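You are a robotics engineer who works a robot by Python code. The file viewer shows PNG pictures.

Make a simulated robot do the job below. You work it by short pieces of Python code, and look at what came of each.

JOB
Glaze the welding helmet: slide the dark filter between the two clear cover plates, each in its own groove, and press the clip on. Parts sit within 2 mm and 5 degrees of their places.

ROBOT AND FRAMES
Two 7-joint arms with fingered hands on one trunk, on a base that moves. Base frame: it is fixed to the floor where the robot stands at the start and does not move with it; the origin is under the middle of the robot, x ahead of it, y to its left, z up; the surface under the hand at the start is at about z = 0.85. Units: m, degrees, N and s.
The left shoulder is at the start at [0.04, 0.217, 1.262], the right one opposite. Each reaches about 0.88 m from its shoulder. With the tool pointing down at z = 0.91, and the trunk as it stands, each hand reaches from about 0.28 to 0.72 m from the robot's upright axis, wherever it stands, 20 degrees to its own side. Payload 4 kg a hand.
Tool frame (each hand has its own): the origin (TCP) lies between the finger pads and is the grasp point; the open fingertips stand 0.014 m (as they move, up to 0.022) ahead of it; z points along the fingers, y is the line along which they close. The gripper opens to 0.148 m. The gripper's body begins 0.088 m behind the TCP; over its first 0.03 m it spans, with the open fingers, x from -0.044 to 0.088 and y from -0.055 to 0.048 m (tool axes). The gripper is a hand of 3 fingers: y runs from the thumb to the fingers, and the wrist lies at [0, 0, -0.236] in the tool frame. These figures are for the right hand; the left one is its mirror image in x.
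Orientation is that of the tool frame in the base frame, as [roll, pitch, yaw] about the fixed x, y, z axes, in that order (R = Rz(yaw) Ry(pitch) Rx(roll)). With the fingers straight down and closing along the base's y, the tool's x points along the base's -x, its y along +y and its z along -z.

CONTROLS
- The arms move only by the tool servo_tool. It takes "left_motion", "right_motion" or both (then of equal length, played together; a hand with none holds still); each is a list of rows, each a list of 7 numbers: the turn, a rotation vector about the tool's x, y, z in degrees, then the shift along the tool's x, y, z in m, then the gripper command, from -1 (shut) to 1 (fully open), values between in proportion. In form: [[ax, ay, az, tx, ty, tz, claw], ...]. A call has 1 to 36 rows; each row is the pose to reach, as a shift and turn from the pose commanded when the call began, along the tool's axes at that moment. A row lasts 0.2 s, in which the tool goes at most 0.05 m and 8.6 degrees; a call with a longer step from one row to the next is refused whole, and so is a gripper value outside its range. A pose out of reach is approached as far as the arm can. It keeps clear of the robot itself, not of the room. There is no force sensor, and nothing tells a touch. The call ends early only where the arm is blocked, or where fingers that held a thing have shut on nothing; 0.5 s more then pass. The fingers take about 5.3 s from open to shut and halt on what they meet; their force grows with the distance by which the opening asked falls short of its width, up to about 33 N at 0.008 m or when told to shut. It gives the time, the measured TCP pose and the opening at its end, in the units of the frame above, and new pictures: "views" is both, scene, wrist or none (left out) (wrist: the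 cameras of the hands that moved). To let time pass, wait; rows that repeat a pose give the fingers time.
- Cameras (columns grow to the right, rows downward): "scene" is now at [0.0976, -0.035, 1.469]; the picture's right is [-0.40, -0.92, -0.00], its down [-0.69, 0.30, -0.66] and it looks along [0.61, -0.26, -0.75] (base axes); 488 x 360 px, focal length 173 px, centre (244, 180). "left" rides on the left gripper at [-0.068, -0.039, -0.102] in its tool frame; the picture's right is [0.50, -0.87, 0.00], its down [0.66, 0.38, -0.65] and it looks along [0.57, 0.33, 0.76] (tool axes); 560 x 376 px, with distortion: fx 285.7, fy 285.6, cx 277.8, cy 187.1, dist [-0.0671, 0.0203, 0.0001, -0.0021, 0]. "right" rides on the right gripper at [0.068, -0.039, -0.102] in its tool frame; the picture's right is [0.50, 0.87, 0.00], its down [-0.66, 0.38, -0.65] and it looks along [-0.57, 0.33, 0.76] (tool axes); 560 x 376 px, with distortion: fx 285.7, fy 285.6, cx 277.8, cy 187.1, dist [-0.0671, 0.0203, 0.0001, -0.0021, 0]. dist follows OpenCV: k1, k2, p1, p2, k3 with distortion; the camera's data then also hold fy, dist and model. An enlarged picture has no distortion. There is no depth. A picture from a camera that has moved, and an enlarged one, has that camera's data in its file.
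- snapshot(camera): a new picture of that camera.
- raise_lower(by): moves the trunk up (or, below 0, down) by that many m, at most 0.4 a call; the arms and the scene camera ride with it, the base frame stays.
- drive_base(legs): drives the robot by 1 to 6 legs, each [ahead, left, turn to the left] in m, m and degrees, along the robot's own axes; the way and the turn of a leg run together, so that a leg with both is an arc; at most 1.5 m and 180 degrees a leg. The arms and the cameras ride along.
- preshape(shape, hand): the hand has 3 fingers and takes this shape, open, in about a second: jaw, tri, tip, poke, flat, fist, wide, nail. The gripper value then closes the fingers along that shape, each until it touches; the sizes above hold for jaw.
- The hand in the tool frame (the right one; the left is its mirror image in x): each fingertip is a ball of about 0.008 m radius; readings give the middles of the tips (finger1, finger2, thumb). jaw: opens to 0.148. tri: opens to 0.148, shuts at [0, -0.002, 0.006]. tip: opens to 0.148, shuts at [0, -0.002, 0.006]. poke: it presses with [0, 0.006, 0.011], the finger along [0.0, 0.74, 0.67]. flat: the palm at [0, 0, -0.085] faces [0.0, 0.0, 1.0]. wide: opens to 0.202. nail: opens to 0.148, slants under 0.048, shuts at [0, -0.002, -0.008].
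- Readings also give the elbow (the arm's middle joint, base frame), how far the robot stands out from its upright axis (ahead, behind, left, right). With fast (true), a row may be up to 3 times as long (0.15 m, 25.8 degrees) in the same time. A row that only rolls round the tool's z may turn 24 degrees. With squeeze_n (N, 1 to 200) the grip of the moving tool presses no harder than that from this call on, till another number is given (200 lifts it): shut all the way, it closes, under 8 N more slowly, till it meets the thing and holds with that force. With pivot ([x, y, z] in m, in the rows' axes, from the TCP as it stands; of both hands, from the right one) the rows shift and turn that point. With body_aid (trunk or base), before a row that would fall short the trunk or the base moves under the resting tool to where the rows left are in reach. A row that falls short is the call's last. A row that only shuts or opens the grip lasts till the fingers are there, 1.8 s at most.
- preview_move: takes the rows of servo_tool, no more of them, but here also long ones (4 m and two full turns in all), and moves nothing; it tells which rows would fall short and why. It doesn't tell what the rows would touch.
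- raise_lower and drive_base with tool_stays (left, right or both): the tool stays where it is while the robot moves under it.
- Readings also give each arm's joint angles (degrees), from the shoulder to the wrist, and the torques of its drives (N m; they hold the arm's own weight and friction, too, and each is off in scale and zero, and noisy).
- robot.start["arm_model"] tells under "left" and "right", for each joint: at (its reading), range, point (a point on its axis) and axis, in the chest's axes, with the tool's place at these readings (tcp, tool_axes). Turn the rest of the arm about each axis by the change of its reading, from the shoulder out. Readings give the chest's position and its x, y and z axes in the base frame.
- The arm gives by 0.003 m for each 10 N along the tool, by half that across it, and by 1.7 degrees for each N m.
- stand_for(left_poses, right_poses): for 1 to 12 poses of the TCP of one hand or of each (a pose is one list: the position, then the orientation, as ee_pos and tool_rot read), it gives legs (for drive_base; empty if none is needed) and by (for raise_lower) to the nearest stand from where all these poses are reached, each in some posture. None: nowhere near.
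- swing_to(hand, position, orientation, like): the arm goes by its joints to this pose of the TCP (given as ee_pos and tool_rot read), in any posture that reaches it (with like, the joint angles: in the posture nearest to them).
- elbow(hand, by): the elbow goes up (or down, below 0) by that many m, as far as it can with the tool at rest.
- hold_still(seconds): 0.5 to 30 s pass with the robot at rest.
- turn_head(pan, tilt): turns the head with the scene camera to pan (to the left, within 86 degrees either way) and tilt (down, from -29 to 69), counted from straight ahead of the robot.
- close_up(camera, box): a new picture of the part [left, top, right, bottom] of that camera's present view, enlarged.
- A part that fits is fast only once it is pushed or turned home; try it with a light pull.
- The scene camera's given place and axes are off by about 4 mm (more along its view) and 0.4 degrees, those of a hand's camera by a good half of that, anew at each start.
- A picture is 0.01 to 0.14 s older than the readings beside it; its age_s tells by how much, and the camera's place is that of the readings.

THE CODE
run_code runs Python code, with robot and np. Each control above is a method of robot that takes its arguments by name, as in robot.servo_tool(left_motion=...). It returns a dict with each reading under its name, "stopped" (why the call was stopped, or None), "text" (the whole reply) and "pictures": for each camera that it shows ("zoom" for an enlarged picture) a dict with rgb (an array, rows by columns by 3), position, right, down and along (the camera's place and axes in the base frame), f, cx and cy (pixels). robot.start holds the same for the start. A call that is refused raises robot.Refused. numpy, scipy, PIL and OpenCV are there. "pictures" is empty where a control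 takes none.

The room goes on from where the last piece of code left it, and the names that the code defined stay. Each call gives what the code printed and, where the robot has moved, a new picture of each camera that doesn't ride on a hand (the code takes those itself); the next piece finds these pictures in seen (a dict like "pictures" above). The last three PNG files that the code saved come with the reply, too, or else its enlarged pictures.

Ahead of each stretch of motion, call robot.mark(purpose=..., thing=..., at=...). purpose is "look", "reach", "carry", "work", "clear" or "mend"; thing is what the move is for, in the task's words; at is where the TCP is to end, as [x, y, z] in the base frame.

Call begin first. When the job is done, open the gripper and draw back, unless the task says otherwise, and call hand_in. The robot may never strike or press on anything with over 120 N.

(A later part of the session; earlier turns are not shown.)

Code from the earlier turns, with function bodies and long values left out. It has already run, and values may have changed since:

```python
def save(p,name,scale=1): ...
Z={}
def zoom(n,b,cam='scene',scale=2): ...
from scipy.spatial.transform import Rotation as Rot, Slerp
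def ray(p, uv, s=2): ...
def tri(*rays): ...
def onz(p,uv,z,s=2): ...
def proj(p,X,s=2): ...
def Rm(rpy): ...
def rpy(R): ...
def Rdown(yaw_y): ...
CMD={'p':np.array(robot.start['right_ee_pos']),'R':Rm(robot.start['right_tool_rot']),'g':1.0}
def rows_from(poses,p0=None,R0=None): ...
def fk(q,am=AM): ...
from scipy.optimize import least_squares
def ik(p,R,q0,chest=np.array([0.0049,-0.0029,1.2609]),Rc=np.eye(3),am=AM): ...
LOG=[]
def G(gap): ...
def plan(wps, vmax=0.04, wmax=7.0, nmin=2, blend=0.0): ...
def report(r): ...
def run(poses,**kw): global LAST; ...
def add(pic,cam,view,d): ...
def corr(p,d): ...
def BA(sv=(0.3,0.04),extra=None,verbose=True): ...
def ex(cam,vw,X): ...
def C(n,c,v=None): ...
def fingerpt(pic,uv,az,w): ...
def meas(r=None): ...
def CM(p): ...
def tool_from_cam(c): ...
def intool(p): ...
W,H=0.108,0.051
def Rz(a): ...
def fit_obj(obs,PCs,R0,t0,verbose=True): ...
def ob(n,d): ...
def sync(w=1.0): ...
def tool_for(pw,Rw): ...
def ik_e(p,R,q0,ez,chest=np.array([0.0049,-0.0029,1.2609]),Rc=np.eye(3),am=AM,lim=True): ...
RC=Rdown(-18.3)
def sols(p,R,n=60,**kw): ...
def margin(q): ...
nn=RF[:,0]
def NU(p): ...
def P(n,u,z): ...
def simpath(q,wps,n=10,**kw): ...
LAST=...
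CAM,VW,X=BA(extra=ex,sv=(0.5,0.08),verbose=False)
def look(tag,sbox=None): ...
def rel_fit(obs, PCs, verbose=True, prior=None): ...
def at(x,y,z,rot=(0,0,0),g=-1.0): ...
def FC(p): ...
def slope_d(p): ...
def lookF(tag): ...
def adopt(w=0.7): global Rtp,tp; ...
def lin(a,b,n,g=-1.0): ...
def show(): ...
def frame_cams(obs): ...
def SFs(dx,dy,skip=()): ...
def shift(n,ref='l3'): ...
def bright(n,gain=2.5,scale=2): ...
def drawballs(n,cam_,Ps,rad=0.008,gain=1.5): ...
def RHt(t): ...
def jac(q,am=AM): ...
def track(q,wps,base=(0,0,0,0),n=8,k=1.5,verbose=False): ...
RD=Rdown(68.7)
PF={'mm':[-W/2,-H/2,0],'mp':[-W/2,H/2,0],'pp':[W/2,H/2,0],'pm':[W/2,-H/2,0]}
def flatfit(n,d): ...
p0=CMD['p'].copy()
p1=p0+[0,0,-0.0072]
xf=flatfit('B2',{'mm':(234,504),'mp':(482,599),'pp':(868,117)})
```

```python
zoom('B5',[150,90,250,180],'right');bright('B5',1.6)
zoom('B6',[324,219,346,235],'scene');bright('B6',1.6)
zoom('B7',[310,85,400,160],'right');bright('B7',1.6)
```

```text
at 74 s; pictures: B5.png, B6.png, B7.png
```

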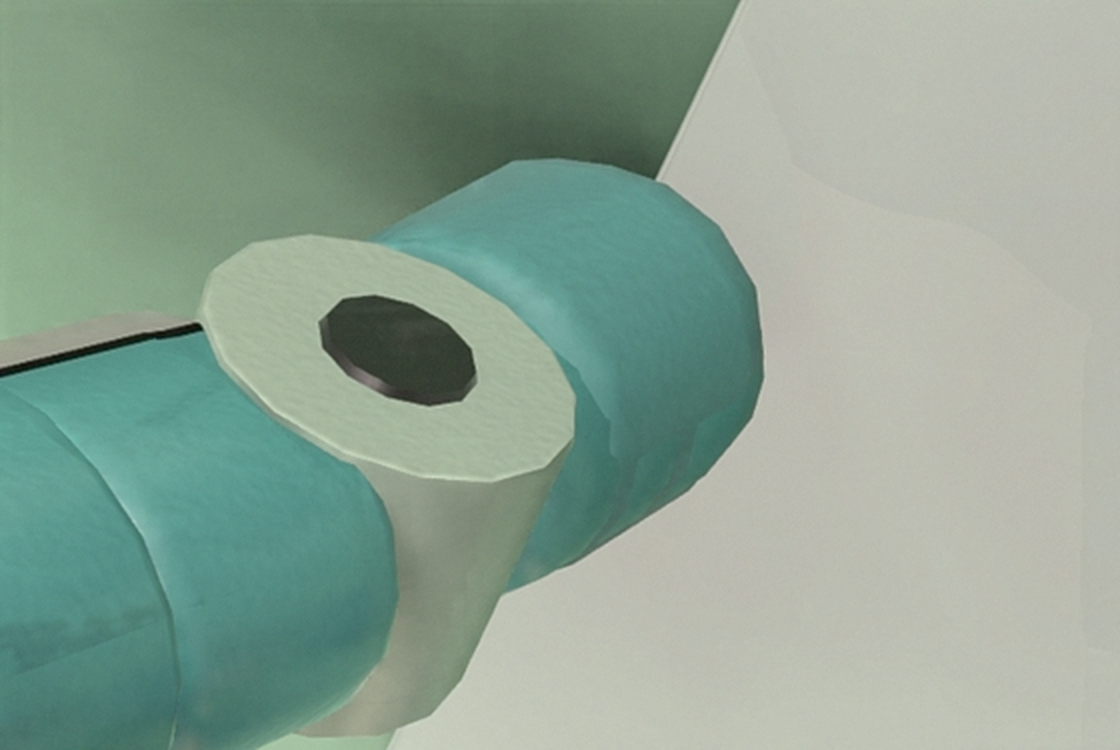

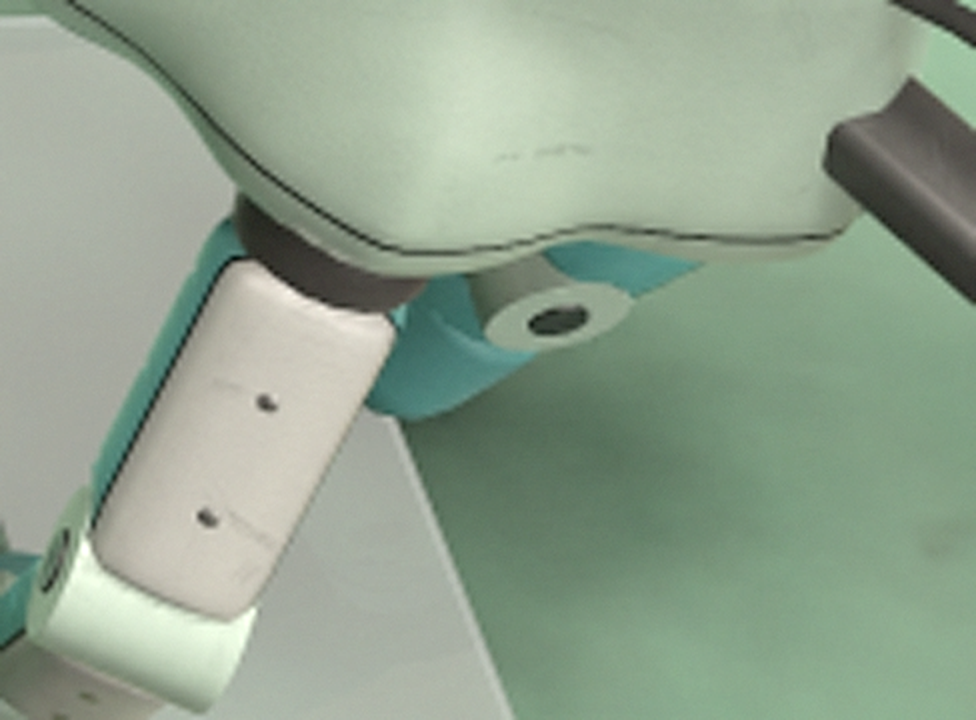

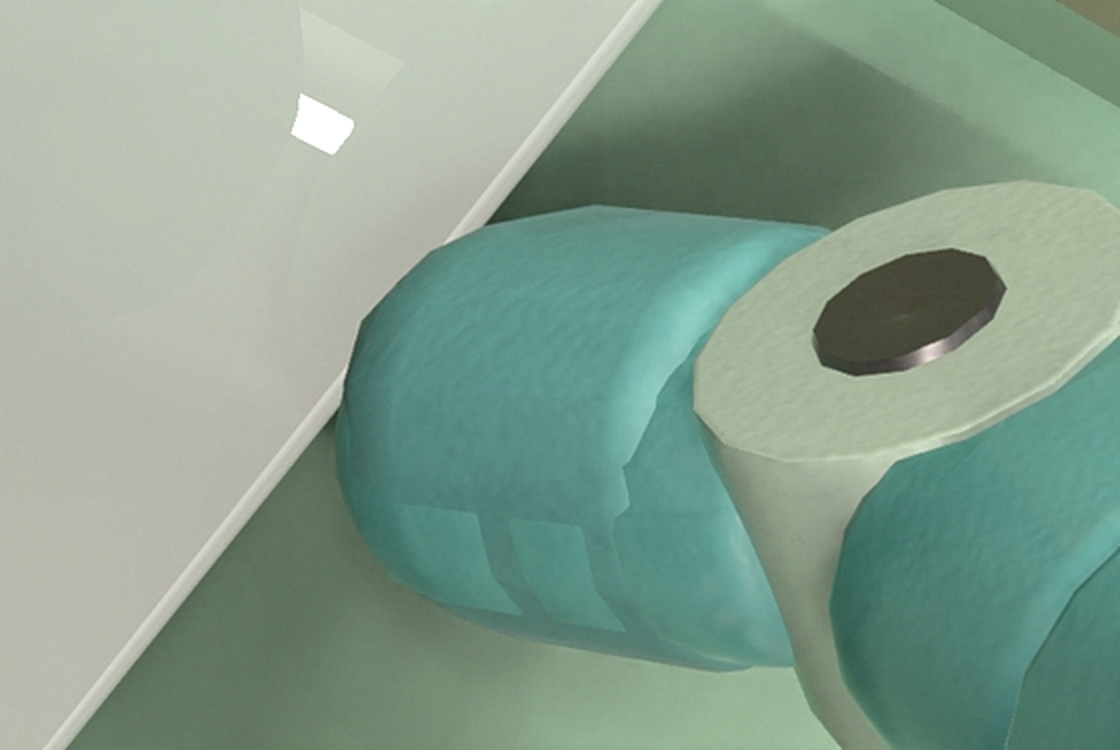

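```python
pc0=CMD['p']+CMD['R']@np.array([xf[0],xf[1],0])/1000
def flatpose(pc,yaw,g=G(0.060)):
    R=Rdown(yaw);return (pc-R@np.array([xf[0],xf[1],0])/1000,R,g)
print(NU(pc0))
ps=[flatpose(pc0+P(0,0.004,0)*s,68.7-30*s) for s in (0.06,0.18,0.34,0.5,0.66,0.82,0.94,1)]
r=run(ps);sync(0)
zoom('C2',[150,30,410,270],'right')
zoom('C3',[298,204,358,248],'scene')
```

```text
[0.3745 0.3379 0.8628]
stopped None
t 75.7
right_ee_pos [0.2625, -0.4379, 0.8652]
right_tool_rot [180.0, -0.1, 129.1]
right_finger_gap 0.0605
right_fingertips [[0.032, 0.0182, 0.0045], [-0.0329, 0.02, 0.0048], [0.0001, -0.038, 0.0049]]
right_joint angles [14.9, 89.6, -50.7, 127.1, 86.3, -73.3, 24.8]
right_joint torques [3.96, 14.27, 4.62, -0.26, 0.05, 0.15, 0.02]
right_elbow [0.0652, -0.581, 1.2422]
chest position [0.0038, -0.002, 1.2609]
cmd [ 0.2593 -0.4401  0.8628] [-180.     0.   128.7]
cam in tool [ 0.0668 -0.0401 -0.101 ]
cam-pose minus cmd [3.544  0.3534 2.0924] [ 0.1085 -0.0551  0.3336]
at 76 s; pictures: scene, C2.png, C3.png
```

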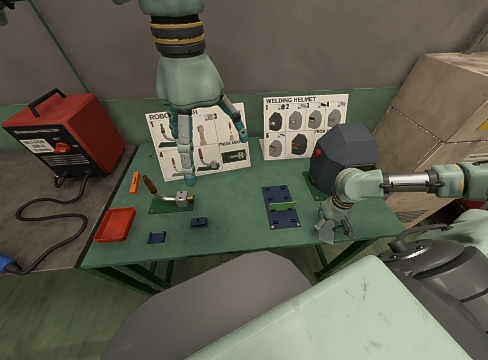

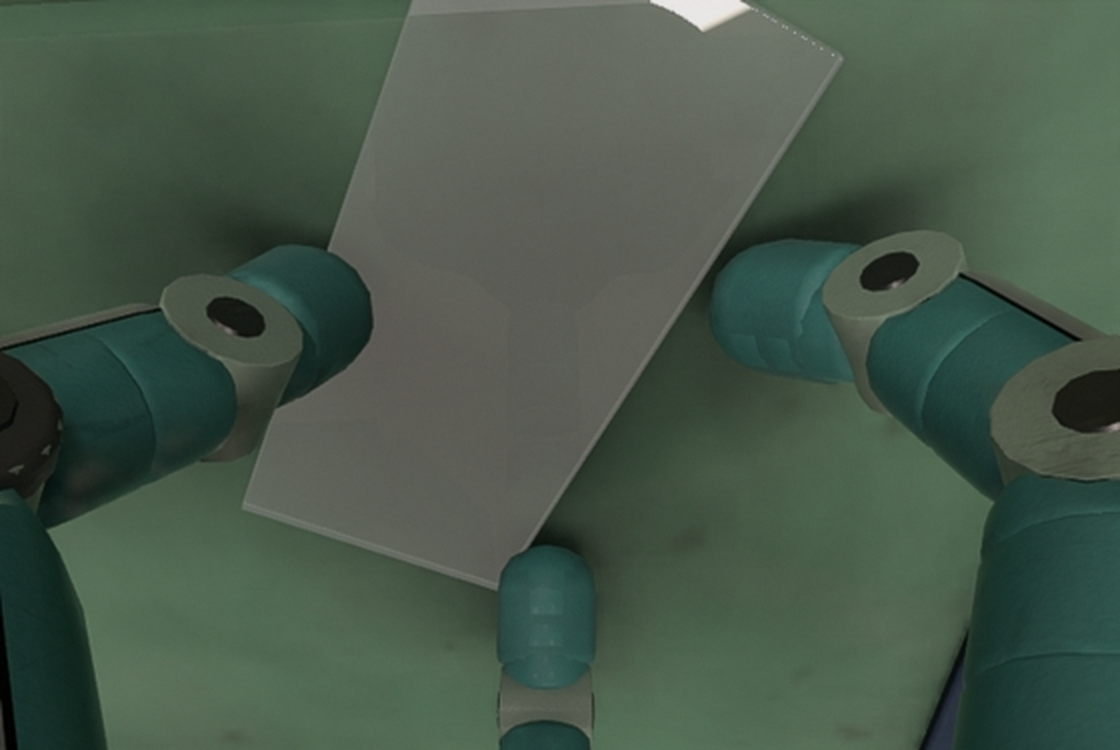

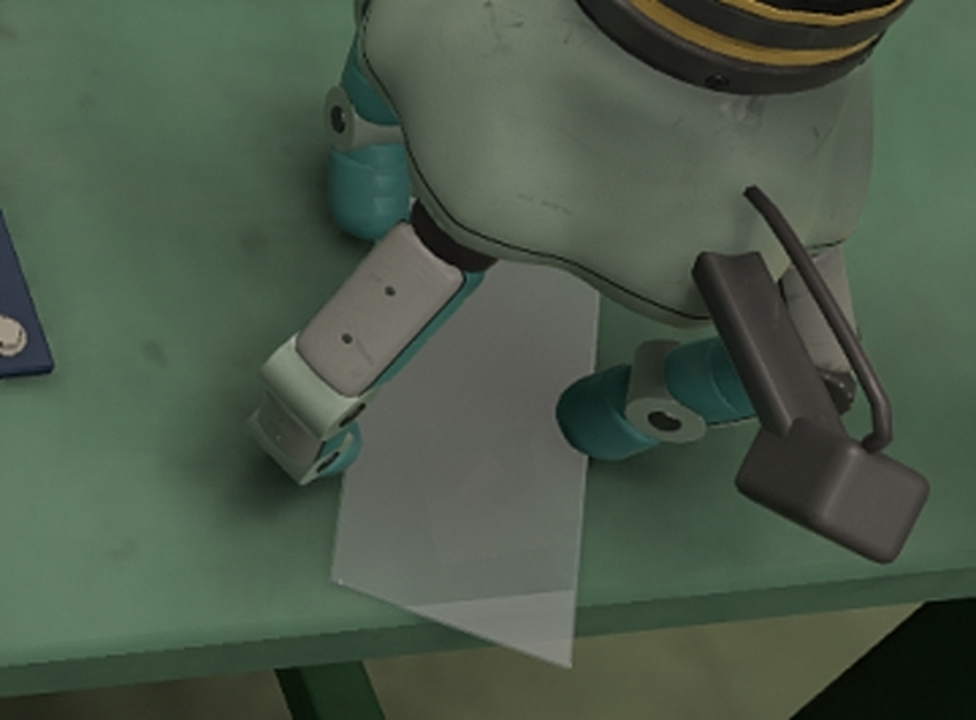

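```python
xf=flatfit('C2',{'mm':(243,507),'pp':(843,59)})
pc0=CMD['p']+CMD['R']@np.array([xf[0],xf[1],0])/1000;print(NU(pc0))
ss=np.r_[0.04,np.linspace(0.11,0.96,12),1]
ps=[flatpose(pc0+P(-0.008,0.0,0)*s+[0,0,0.0008],38.7-60*s) for s in ss]
r=run(ps);sync(0)
zoom('D2',[150,5,410,245],'right')
zoom('D3',[298,204,358,248],'scene')
```

```text
flat [  6.94 -12.99  15.19  -4.41] [-0.  0.  0. -0.]
mm [0.4103 0.3902 0.8497]
mp [0.4345 0.3452 0.8497]
pp [0.3393 0.2941 0.8497]
pm [0.3152 0.339  0.8497]
[0.3715 0.3435 0.8628]
stopped None
t 79.2
right_ee_pos [0.2497, -0.4507, 0.864]
right_tool_rot [179.9, 0.1, 68.9]
right_finger_gap 0.0569
right_fingertips [[0.0305, 0.0182, 0.0052], [-0.0305, 0.0215, 0.0048], [0.0004, -0.0356, 0.0056]]
right_joint angles [12.7, 92.8, -51.9, 127.2, 84.4, -68.1, 82.6]
right_joint torques [3.77, 13.06, 4.08, -0.68, 0.25, 0.03, 0.12]
right_elbow [0.0592, -0.5822, 1.259]
chest position [0.0036, -0.0017, 1.2609]
cmd [ 0.2469 -0.4515  0.8636] [180.    0.   68.7]
cam in tool [ 0.0669 -0.0396 -0.1034]
cam-pose minus cmd [ 1.5632 -0.609   2.5323] [-0.2635  0.0136  0.0996]
at 79 s; pictures: scene, D2.png, D3.png
```

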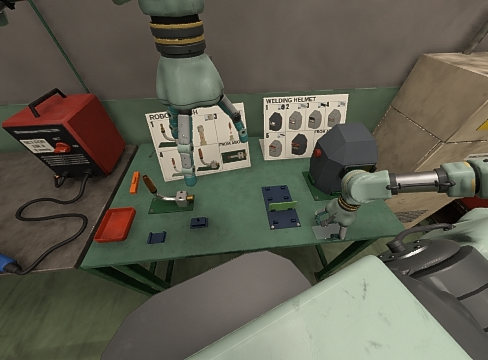

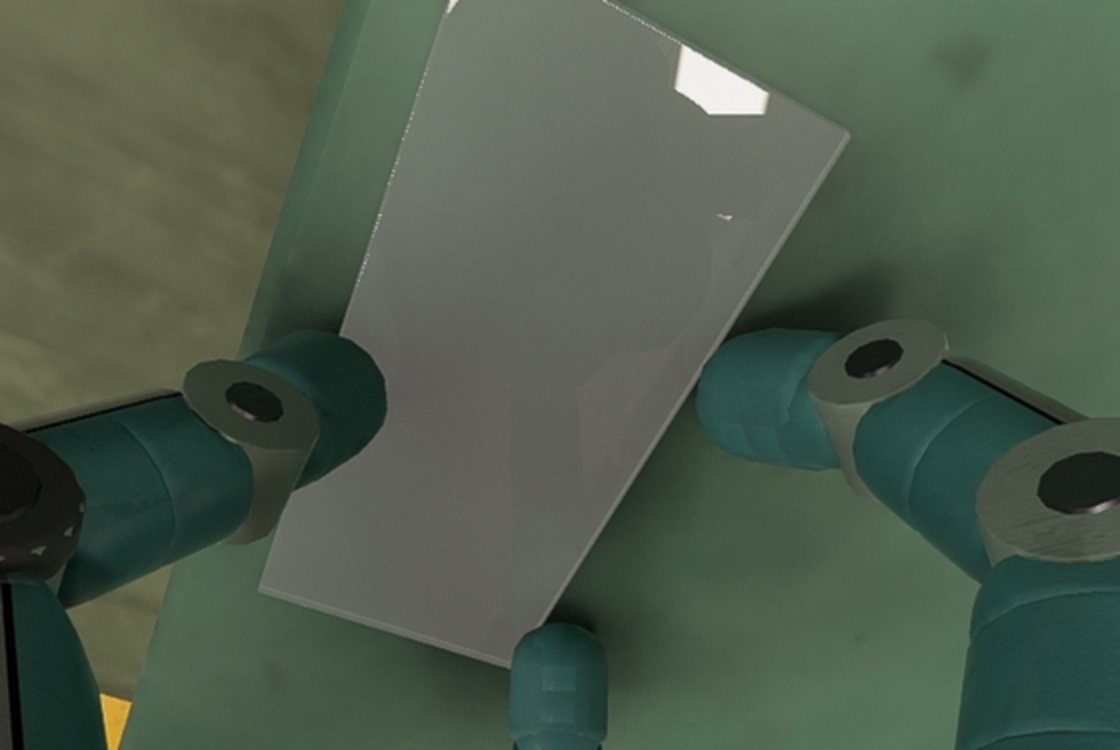

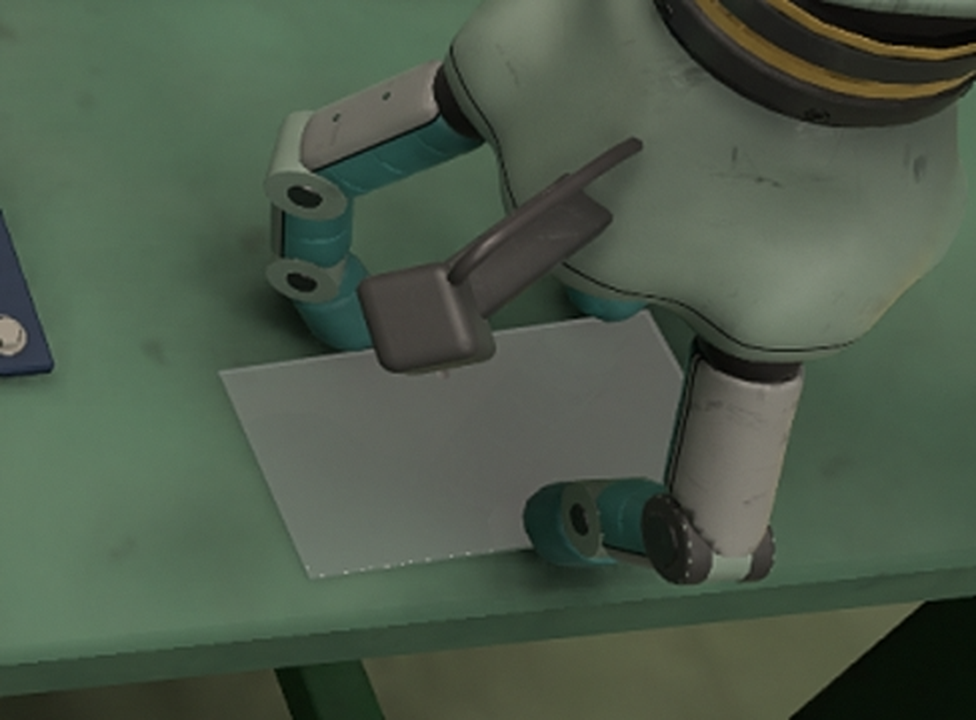

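```python
xf=flatfit('D2',{'mm':(259,589),'pp':(851,134)})
def edge_rel(n,uvs,xf,dz=2.5):
    cc=intool(Z[n]);out=[]
    for uv in uvs:
        p=onz(cc,uv,(xf[2]+dz)/1000);out.append(Rz(xf[3]).T@(p*1000-xf[:3]))
    out=np.array(out);k=np.polyfit(out[:,0],out[:,1],1);print('edge in plate coords: y at centre',k[1],'angle',np.degrees(k[0]));return k
k=edge_rel('D2',[(343,0),(244,345),(118,749)],xf);edge_rel('D2',[(369,0),(266,335)],xf,1.0)
cs=C('D3','s');print([NU(onz(cs,uv,0.8505)) for uv in [(219,372),(310,577),(650,311)]],[NU(onz(cs,uv,0.8475)) for uv in [(0,664),(975,569)]])
dn=(k[1]+10.5)/1000;dy=np.degrees(k[0]);print(dn,dy)
```

```text
flat [  7.67 -11.52  15.14  -5.51] [ 0. -0.  0.  0.]
mm [0.3437 0.3982 0.8509]
mp [0.3947 0.3958 0.8509]
pp [0.3897 0.2879 0.8509]
pm [0.3388 0.2903 0.8509]
edge in plate coords: y at centre -38.3438808833605 angle 2.593445313112136
edge in plate coords: y at centre -35.34373676010779 angle 2.0285532861296924
[array([0.3886, 0.2881, 0.8505]), array([0.3386, 0.2908, 0.8505]), array([0.3941, 0.3959, 0.8505])] [array([0.3271, 0.2171, 0.8475]), array([0.3273, 0.4413, 0.8475])]
-0.027843880883360497 2.593445313112136
at 79 s; pictures: none, as the robot has not moved
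```

```python
pc0=CMD['p']+CMD['R']@np.array([xf[0],xf[1],0])/1000
ps=[flatpose(pc0+P(-0.027,0.0,0)*s+[0,0,0.0004],-21.3-0.8*s) for s in (0.07,0.2,0.36,0.52,0.68,0.83,0.94,1)]
r=run(ps);sync(0)
zoom('E2',[150,5,410,245],'right')
zoom('E3',[298,208,358,252],'scene')
```

```text
stopped None
t 81.4
right_ee_pos [0.2251, -0.4424, 0.8653]
right_tool_rot [179.6, 0.0, 67.7]
right_finger_gap 0.0593
right_fingertips [[0.0337, 0.0205, 0.0067], [-0.0333, 0.0182, 0.0063], [0.0001, -0.0376, 0.0057]]
right_joint angles [10.6, 95.8, -55.0, 131.7, 78.0, -63.3, 87.4]
right_joint torques [2.29, 13.67, 2.95, 0.07, 0.22, 0.01, -0.04]
right_elbow [0.055, -0.5828, 1.2774]
chest position [0.0038, -0.0019, 1.2609]
cmd [ 0.2211 -0.4431  0.864 ] [180.    0.   67.9]
cam in tool [ 0.0662 -0.0403 -0.1008]
cam-pose minus cmd [ 1.9953 -0.8549  0.6859] [-0.2057 -0.1567 -0.0284]
at 81 s; pictures: scene, E2.png, E3.png
```

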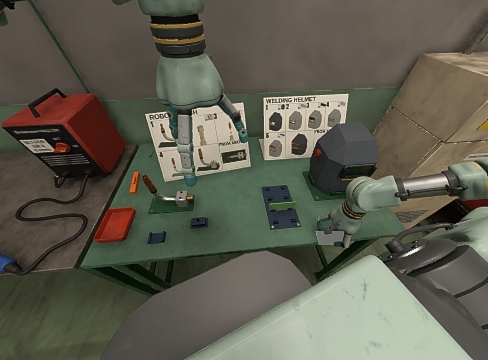

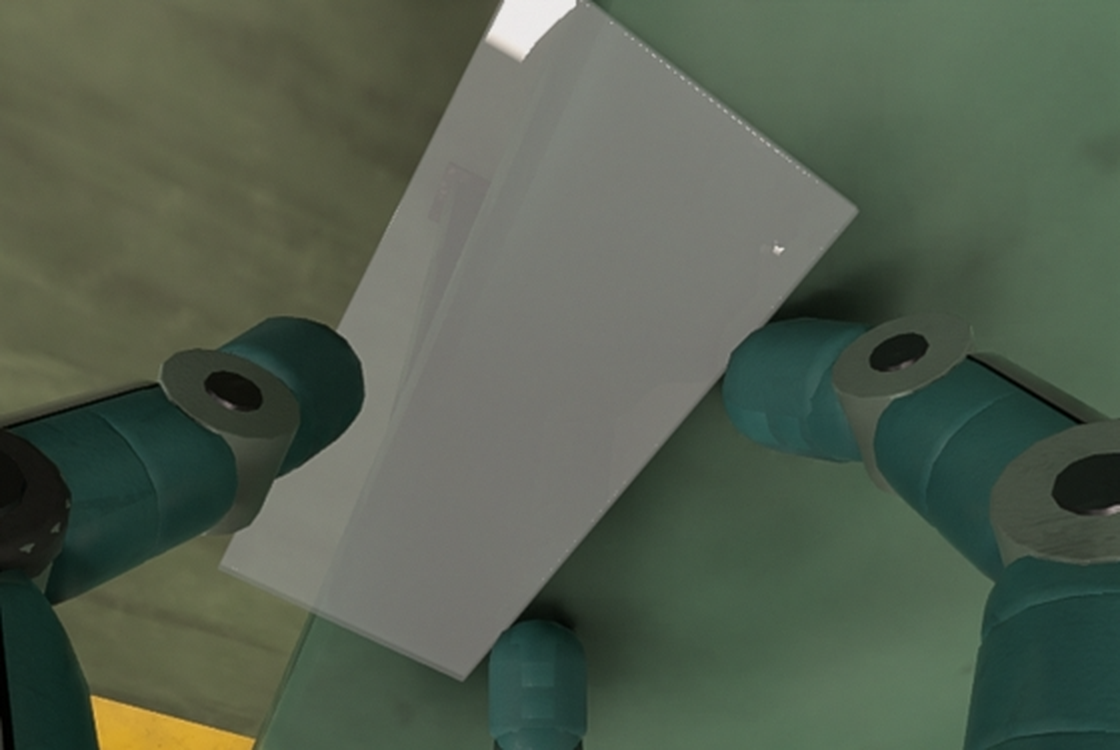

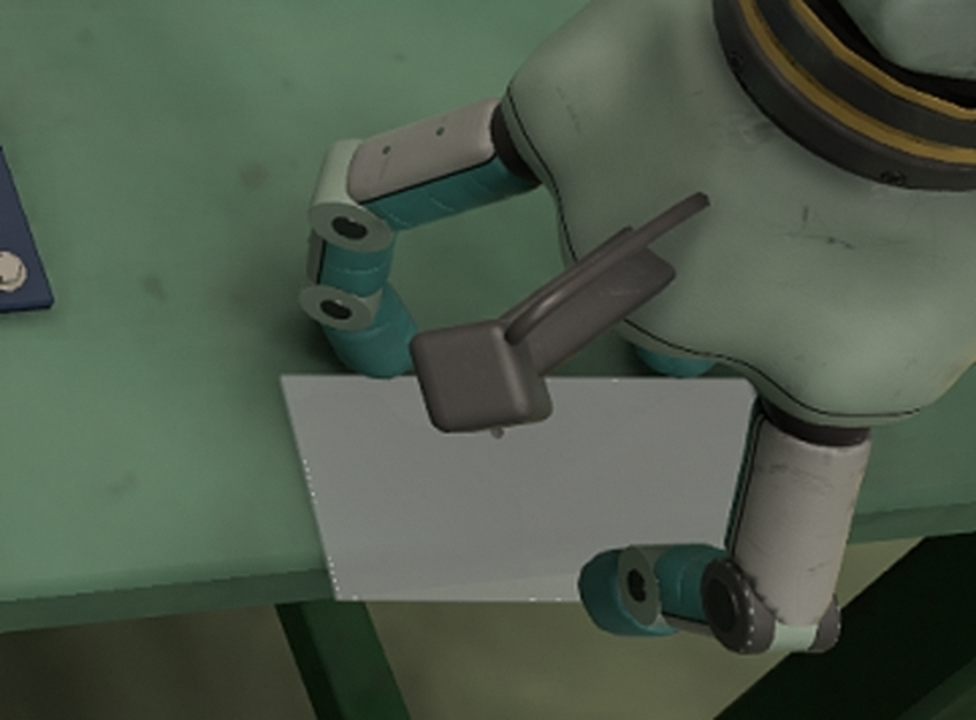

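```python
xf=flatfit('E2',{'mm':(219,568),'mp':(463,680),'pp':(859,209)})
k=edge_rel('E2',[(255,741),(310,613),(497,190)],xf)
cs=C('E3','s');print([NU(onz(cs,uv,0.8505)) for uv in [(280,376),(336,600),(751,380)]],[NU(onz(cs,uv,0.8475)) for uv in [(0,600),(975,503)]])
```

```text
flat [  4.71 -11.68  15.14   2.63] [-2.4  3.8  1.4 -5.7  0.8  1. ]
mm [0.3085 0.3967 0.8495]
mp [0.3591 0.4025 0.8495]
pp [0.3713 0.2952 0.8495]
pm [0.3206 0.2894 0.8495]
edge in plate coords: y at centre -12.94590399872612 angle -6.240182225169381
[array([0.3706, 0.296 , 0.8505]), array([0.3189, 0.289 , 0.8505]), array([0.3593, 0.4036, 0.8505])] [array([0.327 , 0.217 , 0.8475]), array([0.3276, 0.4414, 0.8475])]
at 81 s; pictures: none, as the robot has not moved
```

```python
pc0=CMD['p']+CMD['R']@np.array([xf[0],xf[1],0])/1000
ps=[flatpose(pc0+P(-0.002,0.0,0)*s,-22.1+3.5*s) for s in (0.35,0.7,1)]
p1,R1,_=ps[-1]
ps+=[(p1+[0,0,h],R1,G(g_)) for h,g_ in ((0.001,0.060),(0.002,0.060),(0.0035,0.066),(0.005,0.070),(0.009,0.074),(0.018,0.074),(0.03,0.074))]
r=run(ps);sync(0)
zoom('F2',[150,5,410,245],'right')
zoom('F3',[298,208,358,252],'scene')
```

```text
stopped None
t 84.0
right_ee_pos [0.2193, -0.4406, 0.8945]
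right_tool_rot [179.9, 0.0, 71.2]
right_finger_gap 0.0741
right_fingertips [[0.0394, 0.0227, 0.0056], [-0.0387, 0.0228, 0.0065], [-0.0005, -0.045, 0.0059]]
right_joint angles [14.9, 99.4, -56.2, 135.1, 82.0, -64.6, 83.7]
right_joint torques [4.49, 14.83, 4.66, 0.06, 0.16, -0.01, -0.1]
right_elbow [0.0482, -0.5812, 1.3019]
chest position [0.0033, -0.0042, 1.2603]
cmd [ 0.2197 -0.4419  0.894 ] [180.    0.   71.4]
cam in tool [ 0.069  -0.0401 -0.1008]
cam-pose minus cmd [-1.2281  2.3371 -0.2034] [-0.01   -0.0267 -0.1898]
at 84 s; pictures: scene, F2.png, F3.png
```

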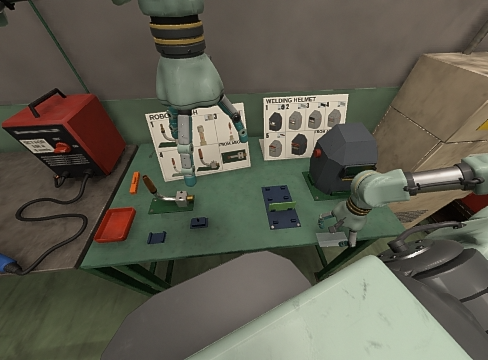

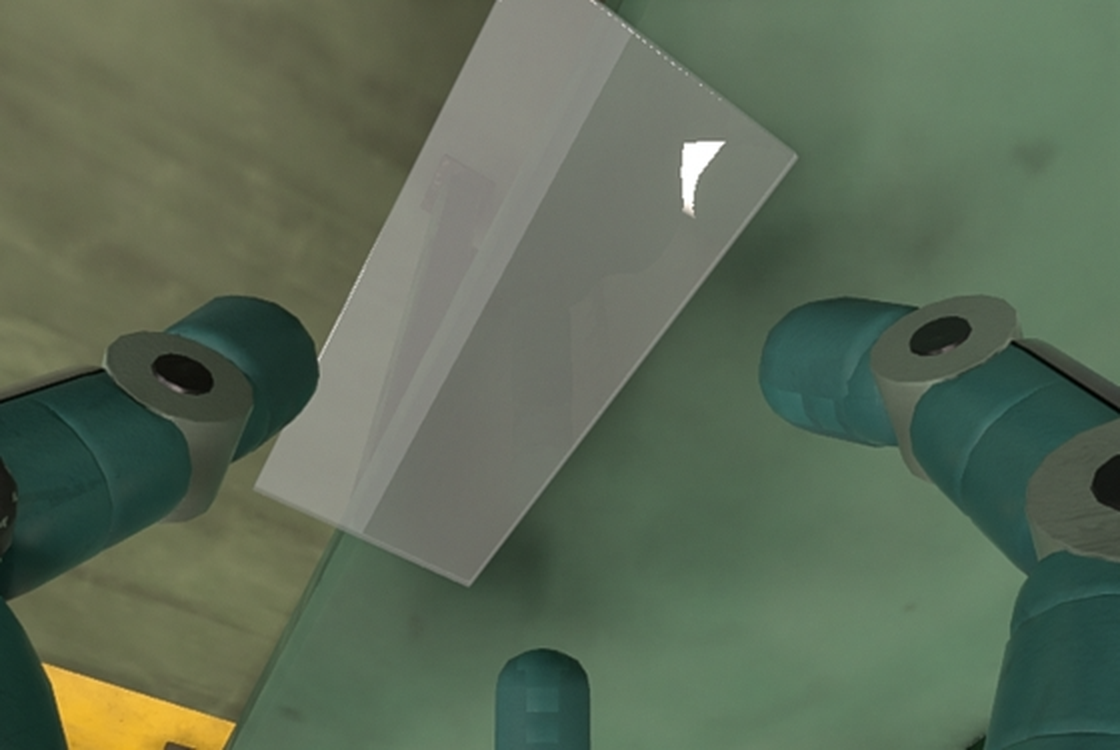

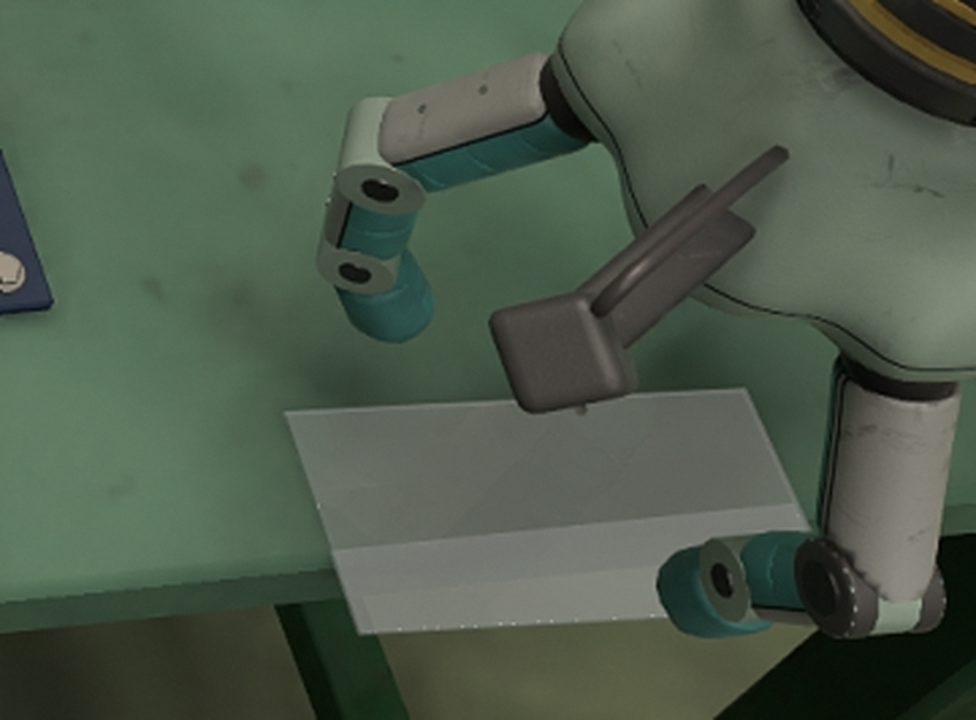

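```python
xf=flatfit('F2',{'mm':(253,489),'mp':(469,585),'pp':(798,155)})
k=edge_rel('F2',[(227,745),(337,530),(615,0)],xf)
cs=C('F3','s');cor=[onz(cs,uv,0.8505) for uv in [(285,412),(358,634),(745,389)]];print([NU(c_) for c_ in cor])
for base in [(-0.2,0.1,0,0.06),(-0.2,0.1,0,0),(-0.17,0.1,0,0),(-0.2,0.15,0,0),(-0.15,0.1,-18,0),(-0.18,0.15,-18,0),(-0.15,0.1,-18,0.06)]:
    u=0.345
    w=[(P(0.345,u,0.894),RC),(P(0.27,u,0.89),RHt(60)),(P(0.275,u,0.862),RHt(12)),(P(0.311,u,0.853),RHt(12)),(P(0.36,u,0.92),RHt(20)),(P(0.42,u,0.96),RC)]
    q,*m=track(np.array(LAST['right_joint angles']),w,base,n=6,verbose=True)
    q2,*m2=track(q,[(P(0.45,0.45,1.08),RC),(P(0.515,0.469,1.07),RC)],base,n=5,verbose=True)
    Rb=Rz(base[2]);tb=P(base[0],base[1],base[3])
    print(base,m,m2,robot.preview_move(right_motion=rows_from([(Rb.T@(p-tb),Rb.T@R,0) for p,R in w+[(P(0.45,0.45,1.08),RC),(P(0.515,0.469,1.05),RHt(94))]]))['text'].split('\n')[0])
```

```text
0.55  1.07] wrist(chest) [ 0.15 -0.31 -0.41]
   [-11.  47. -43. 102. -46. -70. 136.] elbow [-0.04  0.54  1.06] wrist(chest) [ 0.18 -0.32 -0.42]
   [ -6.  55. -37. 116. -19. -69. 116.] elbow [0.   0.57 1.1 ] wrist(chest) [ 0.24 -0.34 -0.32]
   [  50.   52.  -48.   81.  105. -116.   76.] elbow [0.18 0.49 1.18] wrist(chest) [ 0.51 -0.42 -0.13]
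   [  66.   60.  -49.   69.  119. -131.   69.] elbow [0.19 0.52 1.26] wrist(chest) [ 0.5  -0.53 -0.01]
   [  76.   46.  -48.   34.  100. -123.   42.] elbow [0.24 0.44 1.28] wrist(chest) [ 0.56 -0.57 -0.02]
(-0.2, 0.1, 0, 0.06) [14, np.float64(0.0), 353, np.float64(0.074)] [32, np.float64(0.0), 52, np.float64(0.036)] right hand would fall short: row 8 (row 8: the arm is stretched; short by 0.005 m and 0.0 degrees; no clear posture reaches the last pose from here; it does with the base 0.1 m ahead and 0.0 to the left; it does with the tool turned by [-5.0, -14.0, 0.0] degrees about the base axes; with body_aid the robot looks for a place from which the rows are in reach)
   [  40.   60.  -45.  101.  106. -114.   87.] elbow [0.14 0.54 1.12] wrist(chest) [ 0.44 -0.4  -0.13]
   [ 11.  73. -42. 137.  54. -92. 108.] elbow [0.06 0.6  1.14] wrist(chest) [ 0.25 -0.34 -0.17]
   [-13.  56. -48. 120. -36. -85. 135.] elbow [-0.03  0.58  1.04] wrist(chest) [ 0.15 -0.31 -0.35]
   [-10.  55. -46. 115. -35. -79. 132.] elbow [-0.02  0.57  1.03] wrist(chest) [ 0.18 -0.32 -0.36]
   [ -2.  62. -38. 126.  -8. -78. 116.] elbow [0.02 0.59 1.08] wrist(chest) [ 0.24 -0.34 -0.26]
   [  57.   55.  -49.   84.  114. -125.   84.] elbow [0.19 0.5  1.15] wrist(chest) [ 0.51 -0.42 -0.07]
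   [  76.   60.  -55.   68.  129. -140.   76.] elbow [0.19 0.52 1.23] wrist(chest) [ 0.5  -0.53  0.05]
   [  84.   46.  -52.   33.  106. -131.   47.] elbow [0.24 0.44 1.25] wrist(chest) [ 0.56 -0.57  0.04]
(-0.2, 0.1, 0, 0) [5, np.float64(0.0), 354, np.float64(0.072)] [24, np.float64(0.0), 55, np.float64(0.033)] right hand would fall short: row 8 (row 8: the arm is stretched; short by 0.003 m and 0.0 degrees; no clear posture reaches the last pose from here; it does with the base 0.1 m ahead and 0.0 to the left; it does with the tool turned by [-5.0, -14.0, 0.0] degrees about the base axes; with body_aid the robot looks for a place from which the rows are in reach)
   [  37.   63.  -46.  108.  106. -112.   91.] elbow [0.16 0.55 1.13] wrist(chest) [ 0.41 -0.39 -0.13]
   [  8.  75. -44. 142.  51. -94. 114.] elbow [0.08 0.61 1.15] wrist(chest) [ 0.22 -0.33 -0.17]
   [-15.  57. -52. 122. -37. -91. 138.] elbow [-0.01  0.58  1.05] wrist(chest) [ 0.12 -0.3  -0.35]
   [-11.  56. -50. 118. -36. -85. 136.] elbow [0.   0.58 1.04] wrist(chest) [ 0.16 -0.31 -0.36]
   [ -5.  64. -41. 130. -10. -83. 121.] elbow [0.04 0.59 1.08] wrist(chest) [ 0.21 -0.33 -0.26]
   [  54.   58.  -48.   93.  116. -125.   89.] elbow [0.2  0.52 1.15] wrist(chest) [ 0.48 -0.42 -0.07]
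   [  73.   65.  -54.   78.  133. -140.   81.] elbow [0.2  0.54 1.23] wrist(chest) [ 0.47 -0.52  0.05]
   [  78.   54.  -53.   52.  118. -137.   62.] elbow [0.25 0.49 1.23] wrist(chest) [ 0.53 -0.56  0.04]
(-0.17, 0.1, 0, 0) [1, np.float64(0.0), 350, np.float64(0.067)] [24, np.float64(0.0), 47, np.float64(0.068)] every row is in reach
   [  44.   54.  -48.  102.  106. -119.   95.] elbow [0.16 0.56 1.11] wrist(chest) [ 0.45 -0.35 -0.13]
   [  20.   63.  -48.  138.   60. -107.  115.] elbow [0.09 0.62 1.1 ] wrist(chest) [ 0.27 -0.29 -0.17]
   [ -3.  52. -59. 121. -30. -94. 133.] elbow [-0.    0.6   1.02] wrist(chest) [ 0.17 -0.26 -0.35]
   [ -0.  51. -56. 116. -30. -87. 131.] elbow [0.01 0.59 1.01] wrist(chest) [ 0.2  -0.27 -0.36]
   [  7.  56. -47. 127.  -4. -88. 115.] elbow [0.05 0.6  1.05] wrist(chest) [ 0.26 -0.29 -0.26]
   [  58.   49.  -50.   85.  115. -129.   91.] elbow [0.21 0.52 1.15] wrist(chest) [ 0.52 -0.38 -0.07]
   [  77.   57.  -57.   73.  131. -141.   84.] elbow [0.2  0.55 1.23] wrist(chest) [ 0.52 -0.49  0.05]
   [  82.   45.  -53.   42.  112. -134.   59.] elbow [0.24 0.49 1.24] wrist(chest) [ 0.57 -0.52  0.04]
(-0.2, 0.15, 0, 0) [4, np.float64(0.0), 351, np.float64(0.07)] [23, np.float64(0.0), 50, np.float64(0.049)] every row is in reach
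   [  50.   39.  -53.   98.  107. -128.   92.] elbow [0.14 0.53 1.09] wrist(chest) [ 0.49 -0.24 -0.13]
   [  25.   51.  -49.  135.   62. -109.   98.] elbow [0.02 0.59 1.05] wrist(chest) [ 0.3  -0.24 -0.17]
   [ -4.  46. -52. 119. -41. -66. 114.] elbow [-0.11  0.57  0.99] wrist(chest) [ 0.19 -0.24 -0.35]
   [  0.  44. -51. 114. -40. -62. 112.] elbow [-0.09  0.55  0.98] wrist(chest) [ 0.22 -0.24 -0.36]
   [ 12.  47. -48. 125.  -5. -71.  93.] elbow [-0.03  0.57  1.01] wrist(chest) [ 0.28 -0.24 -0.26]
   [  64.   33.  -55.   80.  113. -132.   86.] elbow [0.19 0.49 1.14] wrist(chest) [ 0.56 -0.25 -0.07]
   [  82.   39.  -61.   65.  127. -140.   76.] elbow [0.19 0.52 1.23] wrist(chest) [ 0.59 -0.35  0.05]
   [  88.   22.  -56.   22.  103. -125.   41.] elbow [0.24 0.43 1.27] wrist(chest) [ 0.66 -0.37  0.04]
(-0.15, 0.1, -18, 0) [7, np.float64(0.0), 391, np.float64(0.068)] [20, np.float64(0.0), 62, np.float64(0.017)] right hand would fall short: row 8 (row 8: the arm is stretched; short by 0.012 m and 1.0 degrees; no clear posture reaches the last pose from here; it does with the base 0.1 m ahead and 0.0 to the left; it does with the tool turned by [0.0, -15.0, 0.0] degrees about the base axes; with body_aid the robot looks for a place from which the rows are in reach)
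   [  53.   30.  -54.   90.  105. -130.   93.] elbow [0.14 0.53 1.08] wrist(chest) [ 0.52 -0.19 -0.13]
   [  33.   42.  -55.  130.   64. -117.  103.] elbow [0.04 0.59 1.03] wrist(chest) [ 0.33 -0.19 -0.17]
   [ 10.  42. -66. 117. -33. -77. 116.] elbow [-0.07  0.59  0.98] wrist(chest) [ 0.22 -0.19 -0.35]
   [ 13.  39. -64. 111. -33. -72. 114.] elbow [-0.06  0.58  0.97] wrist(chest) [ 0.25 -0.19 -0.36]
   [ 23.  40. -58. 120.  -3. -79.  97.] elbow [-0.01  0.58  1.  ] wrist(chest) [ 0.31 -0.19 -0.26]
   [  66.   23.  -55.   70.  109. -132.   85.] elbow [0.19 0.49 1.14] wrist(chest) [ 0.59 -0.2  -0.07]
   [  82.   30.  -59.   57.  123. -140.   76.] elbow [0.19 0.52 1.24] wrist(chest) [ 0.62 -0.3   0.05]
   [102.  11. -27.   2.  43. -90.  11.] elbow [0.23 0.41 1.24] wrist(chest) [ 0.68 -0.28  0.01]
(-0.18, 0.15, -18, 0) [10, np.float64(0.0), 388, np.float64(0.067)] [0, np.float64(86.1), 118, np.float64(0.011)] right hand would fall short: row 8 (row 8: the arm is stretched; short by 0.031 m and 2.0 degrees; no clear posture reaches the last pose from here; it does with the base 0.1 m ahead and 0.0 to the left; it does with the tool turned by [0.0, -30.0, 0.0] degrees about the base axes; with body_aid the robot looks for a place from which the rows are in reach)
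   [  44.   36.  -52.   92.   95. -119.   82.] elbow [0.12 0.51 1.11] wrist(chest) [ 0.49 -0.24 -0.19]
   [ 18.  48. -49. 128.  49. -98.  90.] elbow [-0.01  0.57  1.08] wrist(chest) [ 0.3  -0.24 -0.23]
   [ -8.  40. -47. 106. -55. -57. 120.] elbow [-0.13  0.53  1.03] wrist(chest) [ 0.19 -0.24 -0.41]
   [ -3.  37. -47. 101. -55. -52. 119.] elbow [-0.1   0.52  1.02] wrist(chest) [ 0.22 -0.24 -0.42]
   [  6.  42. -45. 114. -17. -60.  93.] elbow [-0.05  0.54  1.04] wrist(chest) [ 0.28 -0.24 -0.32]
   [  57.   30.  -52.   77.  102. -126.   78.] elbow [0.18 0.48 1.16] wrist(chest) [ 0.56 -0.25 -0.13]
   [  73.   38.  -54.   66.  117. -135.   71.] elbow [0.19 0.52 1.25] wrist(chest) [ 0.59 -0.35 -0.01]
   [  82.   22.  -52.   24.   95. -119.   38.] elbow [0.24 0.43 1.29] wrist(chest) [ 0.66 -0.37 -0.02]
(-0.15, 0.1, -18, 0.06) [12, np.float64(0.0), 394, np.float64(0.07)] [22, np.float64(0.0), 59, np.float64(0.021)] right hand would fall short: row 8 (row 8: the arm is stretched; short by 0.012 m and 1.0 degrees; no clear posture reaches the last pose from here; it does with the base 0.1 m ahead and 0.0 to the left; it does with the tool turned by [0.0, -15.0, 0.0] degrees about the base axes; with body_aid the robot looks for a place from which the rows are in reach)
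at 84 s; pictures: scene
```

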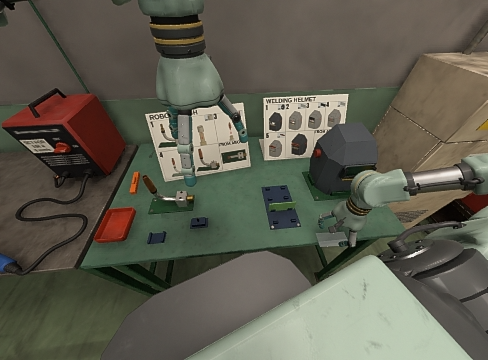

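```python
print(xf,k,[NU(c_) for c_ in cor])
pcen=(cor[1]+cor[2])/2;dl=cor[0]-cor[2];pyaw=np.degrees(np.arctan2(dl[1],dl[0]))-90;print(NU(pcen),pyaw)
robot.mark(purpose='mend',thing='clear cover plate',at=list(map(float,pcen-0.026*nn)))
r=robot.raise_lower(by=0.05);print(r['right_ee_pos'],r['stopped'])
tb=P(-0.18,0.16,0)
r=robot.drive_base(legs=[[float(tb[0]),float(tb[1]),0]]);print(r['text'])
def after(r):
    global LAST
    pics=dict(r.get('pictures') or {})
    for c_ in ('right','scene'): pics[c_]=robot.snapshot(camera=c_)['pictures'][c_]
    r['pictures']=pics;LAST=r;LOG.append((dict(CMD),r))
    pa,Ra=sync(1.0);CMD['p']=(pa+meas()[0])/2
after(r)
save(LAST['pictures']['scene'],'s.png',2)
```

```text
[  2.8502 -12.2995  43.6959   2.0999] [-0.0441 -8.3021] [array([0.3622, 0.2943, 0.8505]), array([0.3115, 0.2914, 0.8505]), array([0.3575, 0.4016, 0.8505])]
[0.3345 0.3465 0.8505] -20.814127144455753
[0.2199, -0.4395, 0.9434] None
t: 88.1
left_ee_pos: [0.1513, -0.1674, 1.3118]
left_tool_rot: [179.9, -0.2, -179.6]
left_finger_gap: 0.1477
left_shape: jaw
left_fingertips: [[-0.0711, 0.0408, 0.0061], [0.0707, 0.0415, 0.0065], [0.0002, -0.0825, 0.0051]]
left_joint angles: [120.9, 2.9, -84.0, 90.6, -99.0, 118.6, -38.9]
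left_joint torques: [16.63, 1.77, 5.47, -3.2, -0.08, 0.01, 0.05]
left_elbow: [0.1257, 0.1122, 1.504]
right_ee_pos: [-0.0038, -0.5339, 0.9441]
right_tool_rot: [-180.0, 0.0, 71.6]
right_finger_gap: 0.0742
right_shape: jaw
right_fingertips: [[0.0394, 0.0227, 0.0056], [-0.0387, 0.0228, 0.0065], [-0.0005, -0.045, 0.0059]]
right_joint angles: [15.0, 99.3, -56.3, 135.1, 82.2, -64.8, 83.8]
right_joint torques: [3.95, 14.9, 4.86, 0.23, 0.0, 0.14, -0.06]
right_elbow: [-0.1774, -0.6749, 1.3482]
trunk travel left (down, up): [-0.482, 0.024]
robot x, y, heading: [-0.226, -0.0932, 0.4]
stands out: [0.474, 0.276, 0.276, 0.655]
chest position: [-0.2212, -0.0975, 1.3103]
chest axes: [[1.0, 0.0036, -0.004], [-0.0036, 1.0, 0.002], [0.0041, -0.002, 1.0]]
head pan, tilt: [-23.5, 48.3]
cam-pose minus cmd [-223.6703  -93.5994   48.9107] [0.0416 0.0346 0.0821]
at 88 s; pictures: scene, s.png
```

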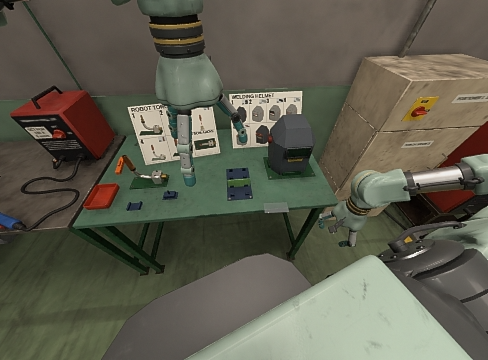

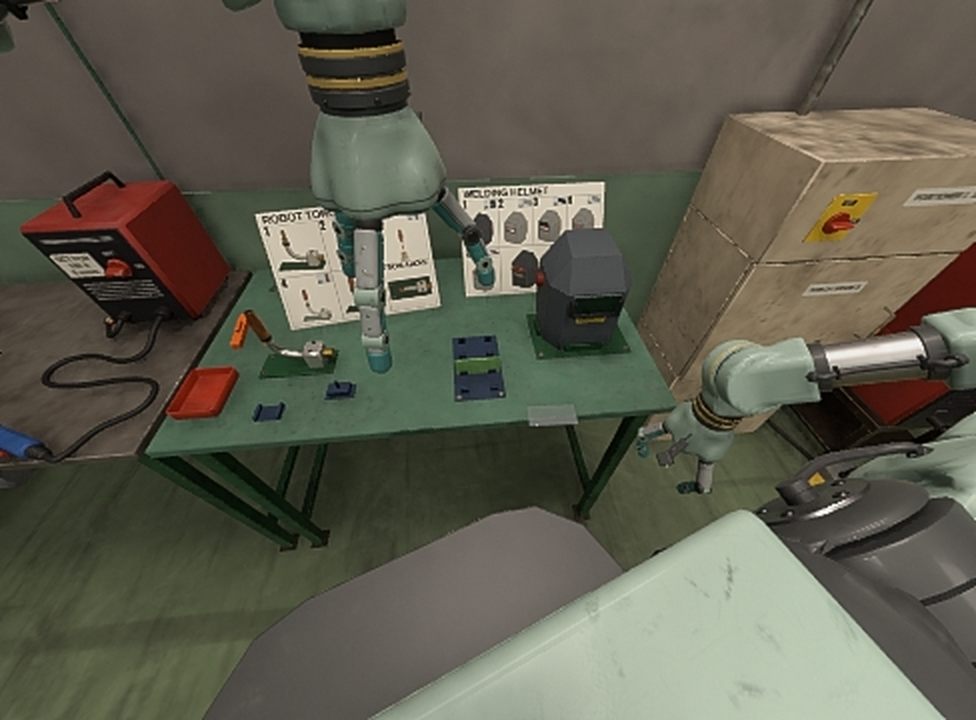

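```python
zoom('G0',[220,160,300,220],'scene')
cs=C('G0','s');print(proj(cs,np.array(cor+[X['boltL'],X['boltR'],X['hbolt']])))
RP=Rz(pyaw+18.3)@RHt(4);npl=Rz(pyaw)[:,0]
fe=pcen-0.0255*npl;fe[2]=0.8497
pre=fe-0.032*npl+[0,0,0.006]
w=[(P(0.245,0.44,0.885),RHt(62),G(0.05)),(pre-0.01*npl+[0,0,0.003],Rz(-2)@RHt(12),G(0.04)),(pre,RP,G(0.04))]
q,*m=track(np.array(LAST['right_joint angles']),[(p,R) for p,R,g in w],(-0.185,0.16,0.4,0.05),verbose=True);print(m)
ps=plan(w,vmax=0.025,wmax=6,blend=1.5)+[w[-1]]
print(len(ps),robot.preview_move(right_motion=rows_from(ps))['text'])
```

```text
[[533.2967 520.2906]
 [548.2807 635.9317]
 [811.676  508.8363]
 [123.8237 463.0813]
 [378.9637 442.5828]
 [618.2534 204.3926]]
   [ 12.  79. -60. 134.  36. -76. 114.] elbow [0.07 0.68 1.23] wrist(chest) [ 0.21 -0.36 -0.22]
   [ -3.  45. -64. 111. -33. -98. 140.] elbow [0.   0.58 1.04] wrist(chest) [ 0.15 -0.23 -0.4 ]
   [ -5.  41. -60. 102. -45. -96. 145.] elbow [-0.02  0.56  1.02] wrist(chest) [ 0.15 -0.23 -0.44]
[7, np.float64(0.0), 127, np.float64(0.075)]
17 every row is in reach
right fingertips at the last pose, as now bent (base frame): [[0.176, -0.38, 0.878], [0.149, -0.453, 0.878], [0.158, -0.415, 0.81]]
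at 88 s; pictures: scene, G0.png
```

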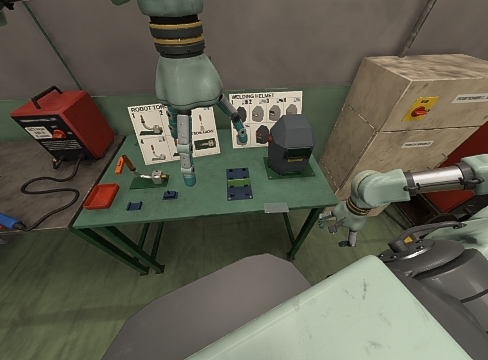

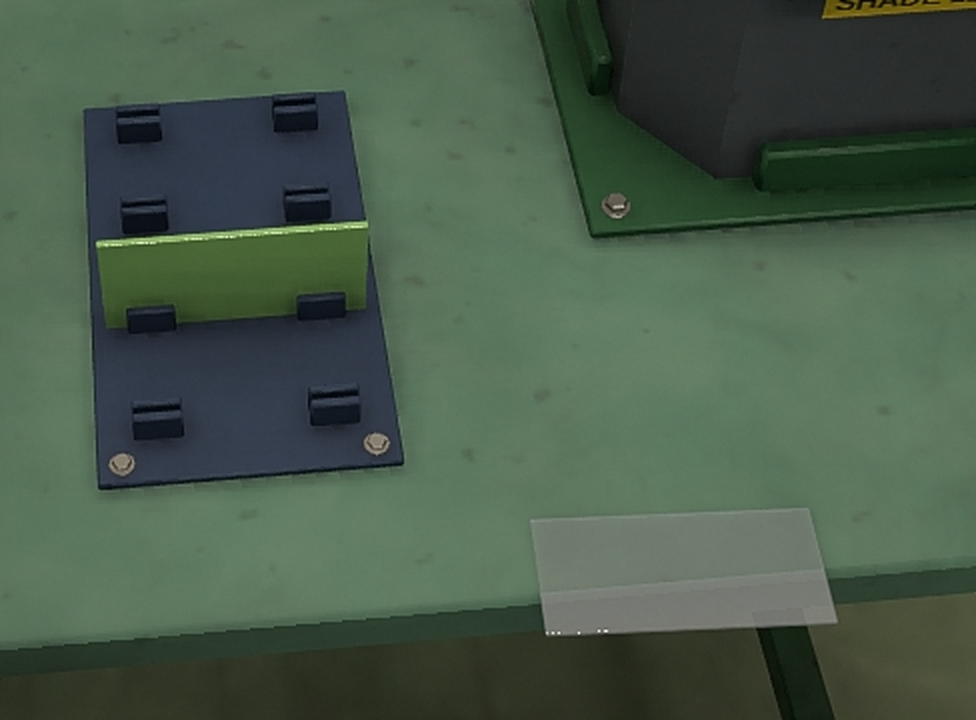

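```python
r=run(ps);sync(0)
Z['G1']=r['pictures']['right'];save(Z['G1'],'G1.png',2)
zoom('G2',[210,0,390,200],'right')
zoom('G3',[252,192,304,230],'scene')
```

```text
stopped None
t 91.8
right_ee_pos [0.1543, -0.4133, 0.8565]
right_tool_rot [94.0, 0.0, 69.2]
right_finger_gap 0.0397
right_fingertips [[0.0244, 0.0146, 0.0058], [-0.0248, 0.0138, 0.0064], [0.0007, -0.0273, 0.006]]
right_joint angles [0.0, 42.6, -67.5, 102.5, -39.6, -102.4, 148.4]
right_joint torques [4.27, 7.82, 2.77, 2.48, -0.74, -0.44, 0.07]
right_elbow [-0.1733, -0.5376, 1.0245]
chest position [-0.2216, -0.0984, 1.3111]
cmd [ 0.155  -0.4136  0.8557] [94.      0.     69.1859]
cam in tool [ 0.0671 -0.0391 -0.1013]
cam-pose minus cmd [-0.8375 -0.7487  0.8223] [ 0.048  -0.0632  0.1468]
at 92 s; pictures: scene, G1.png, G2.png, G3.png
```

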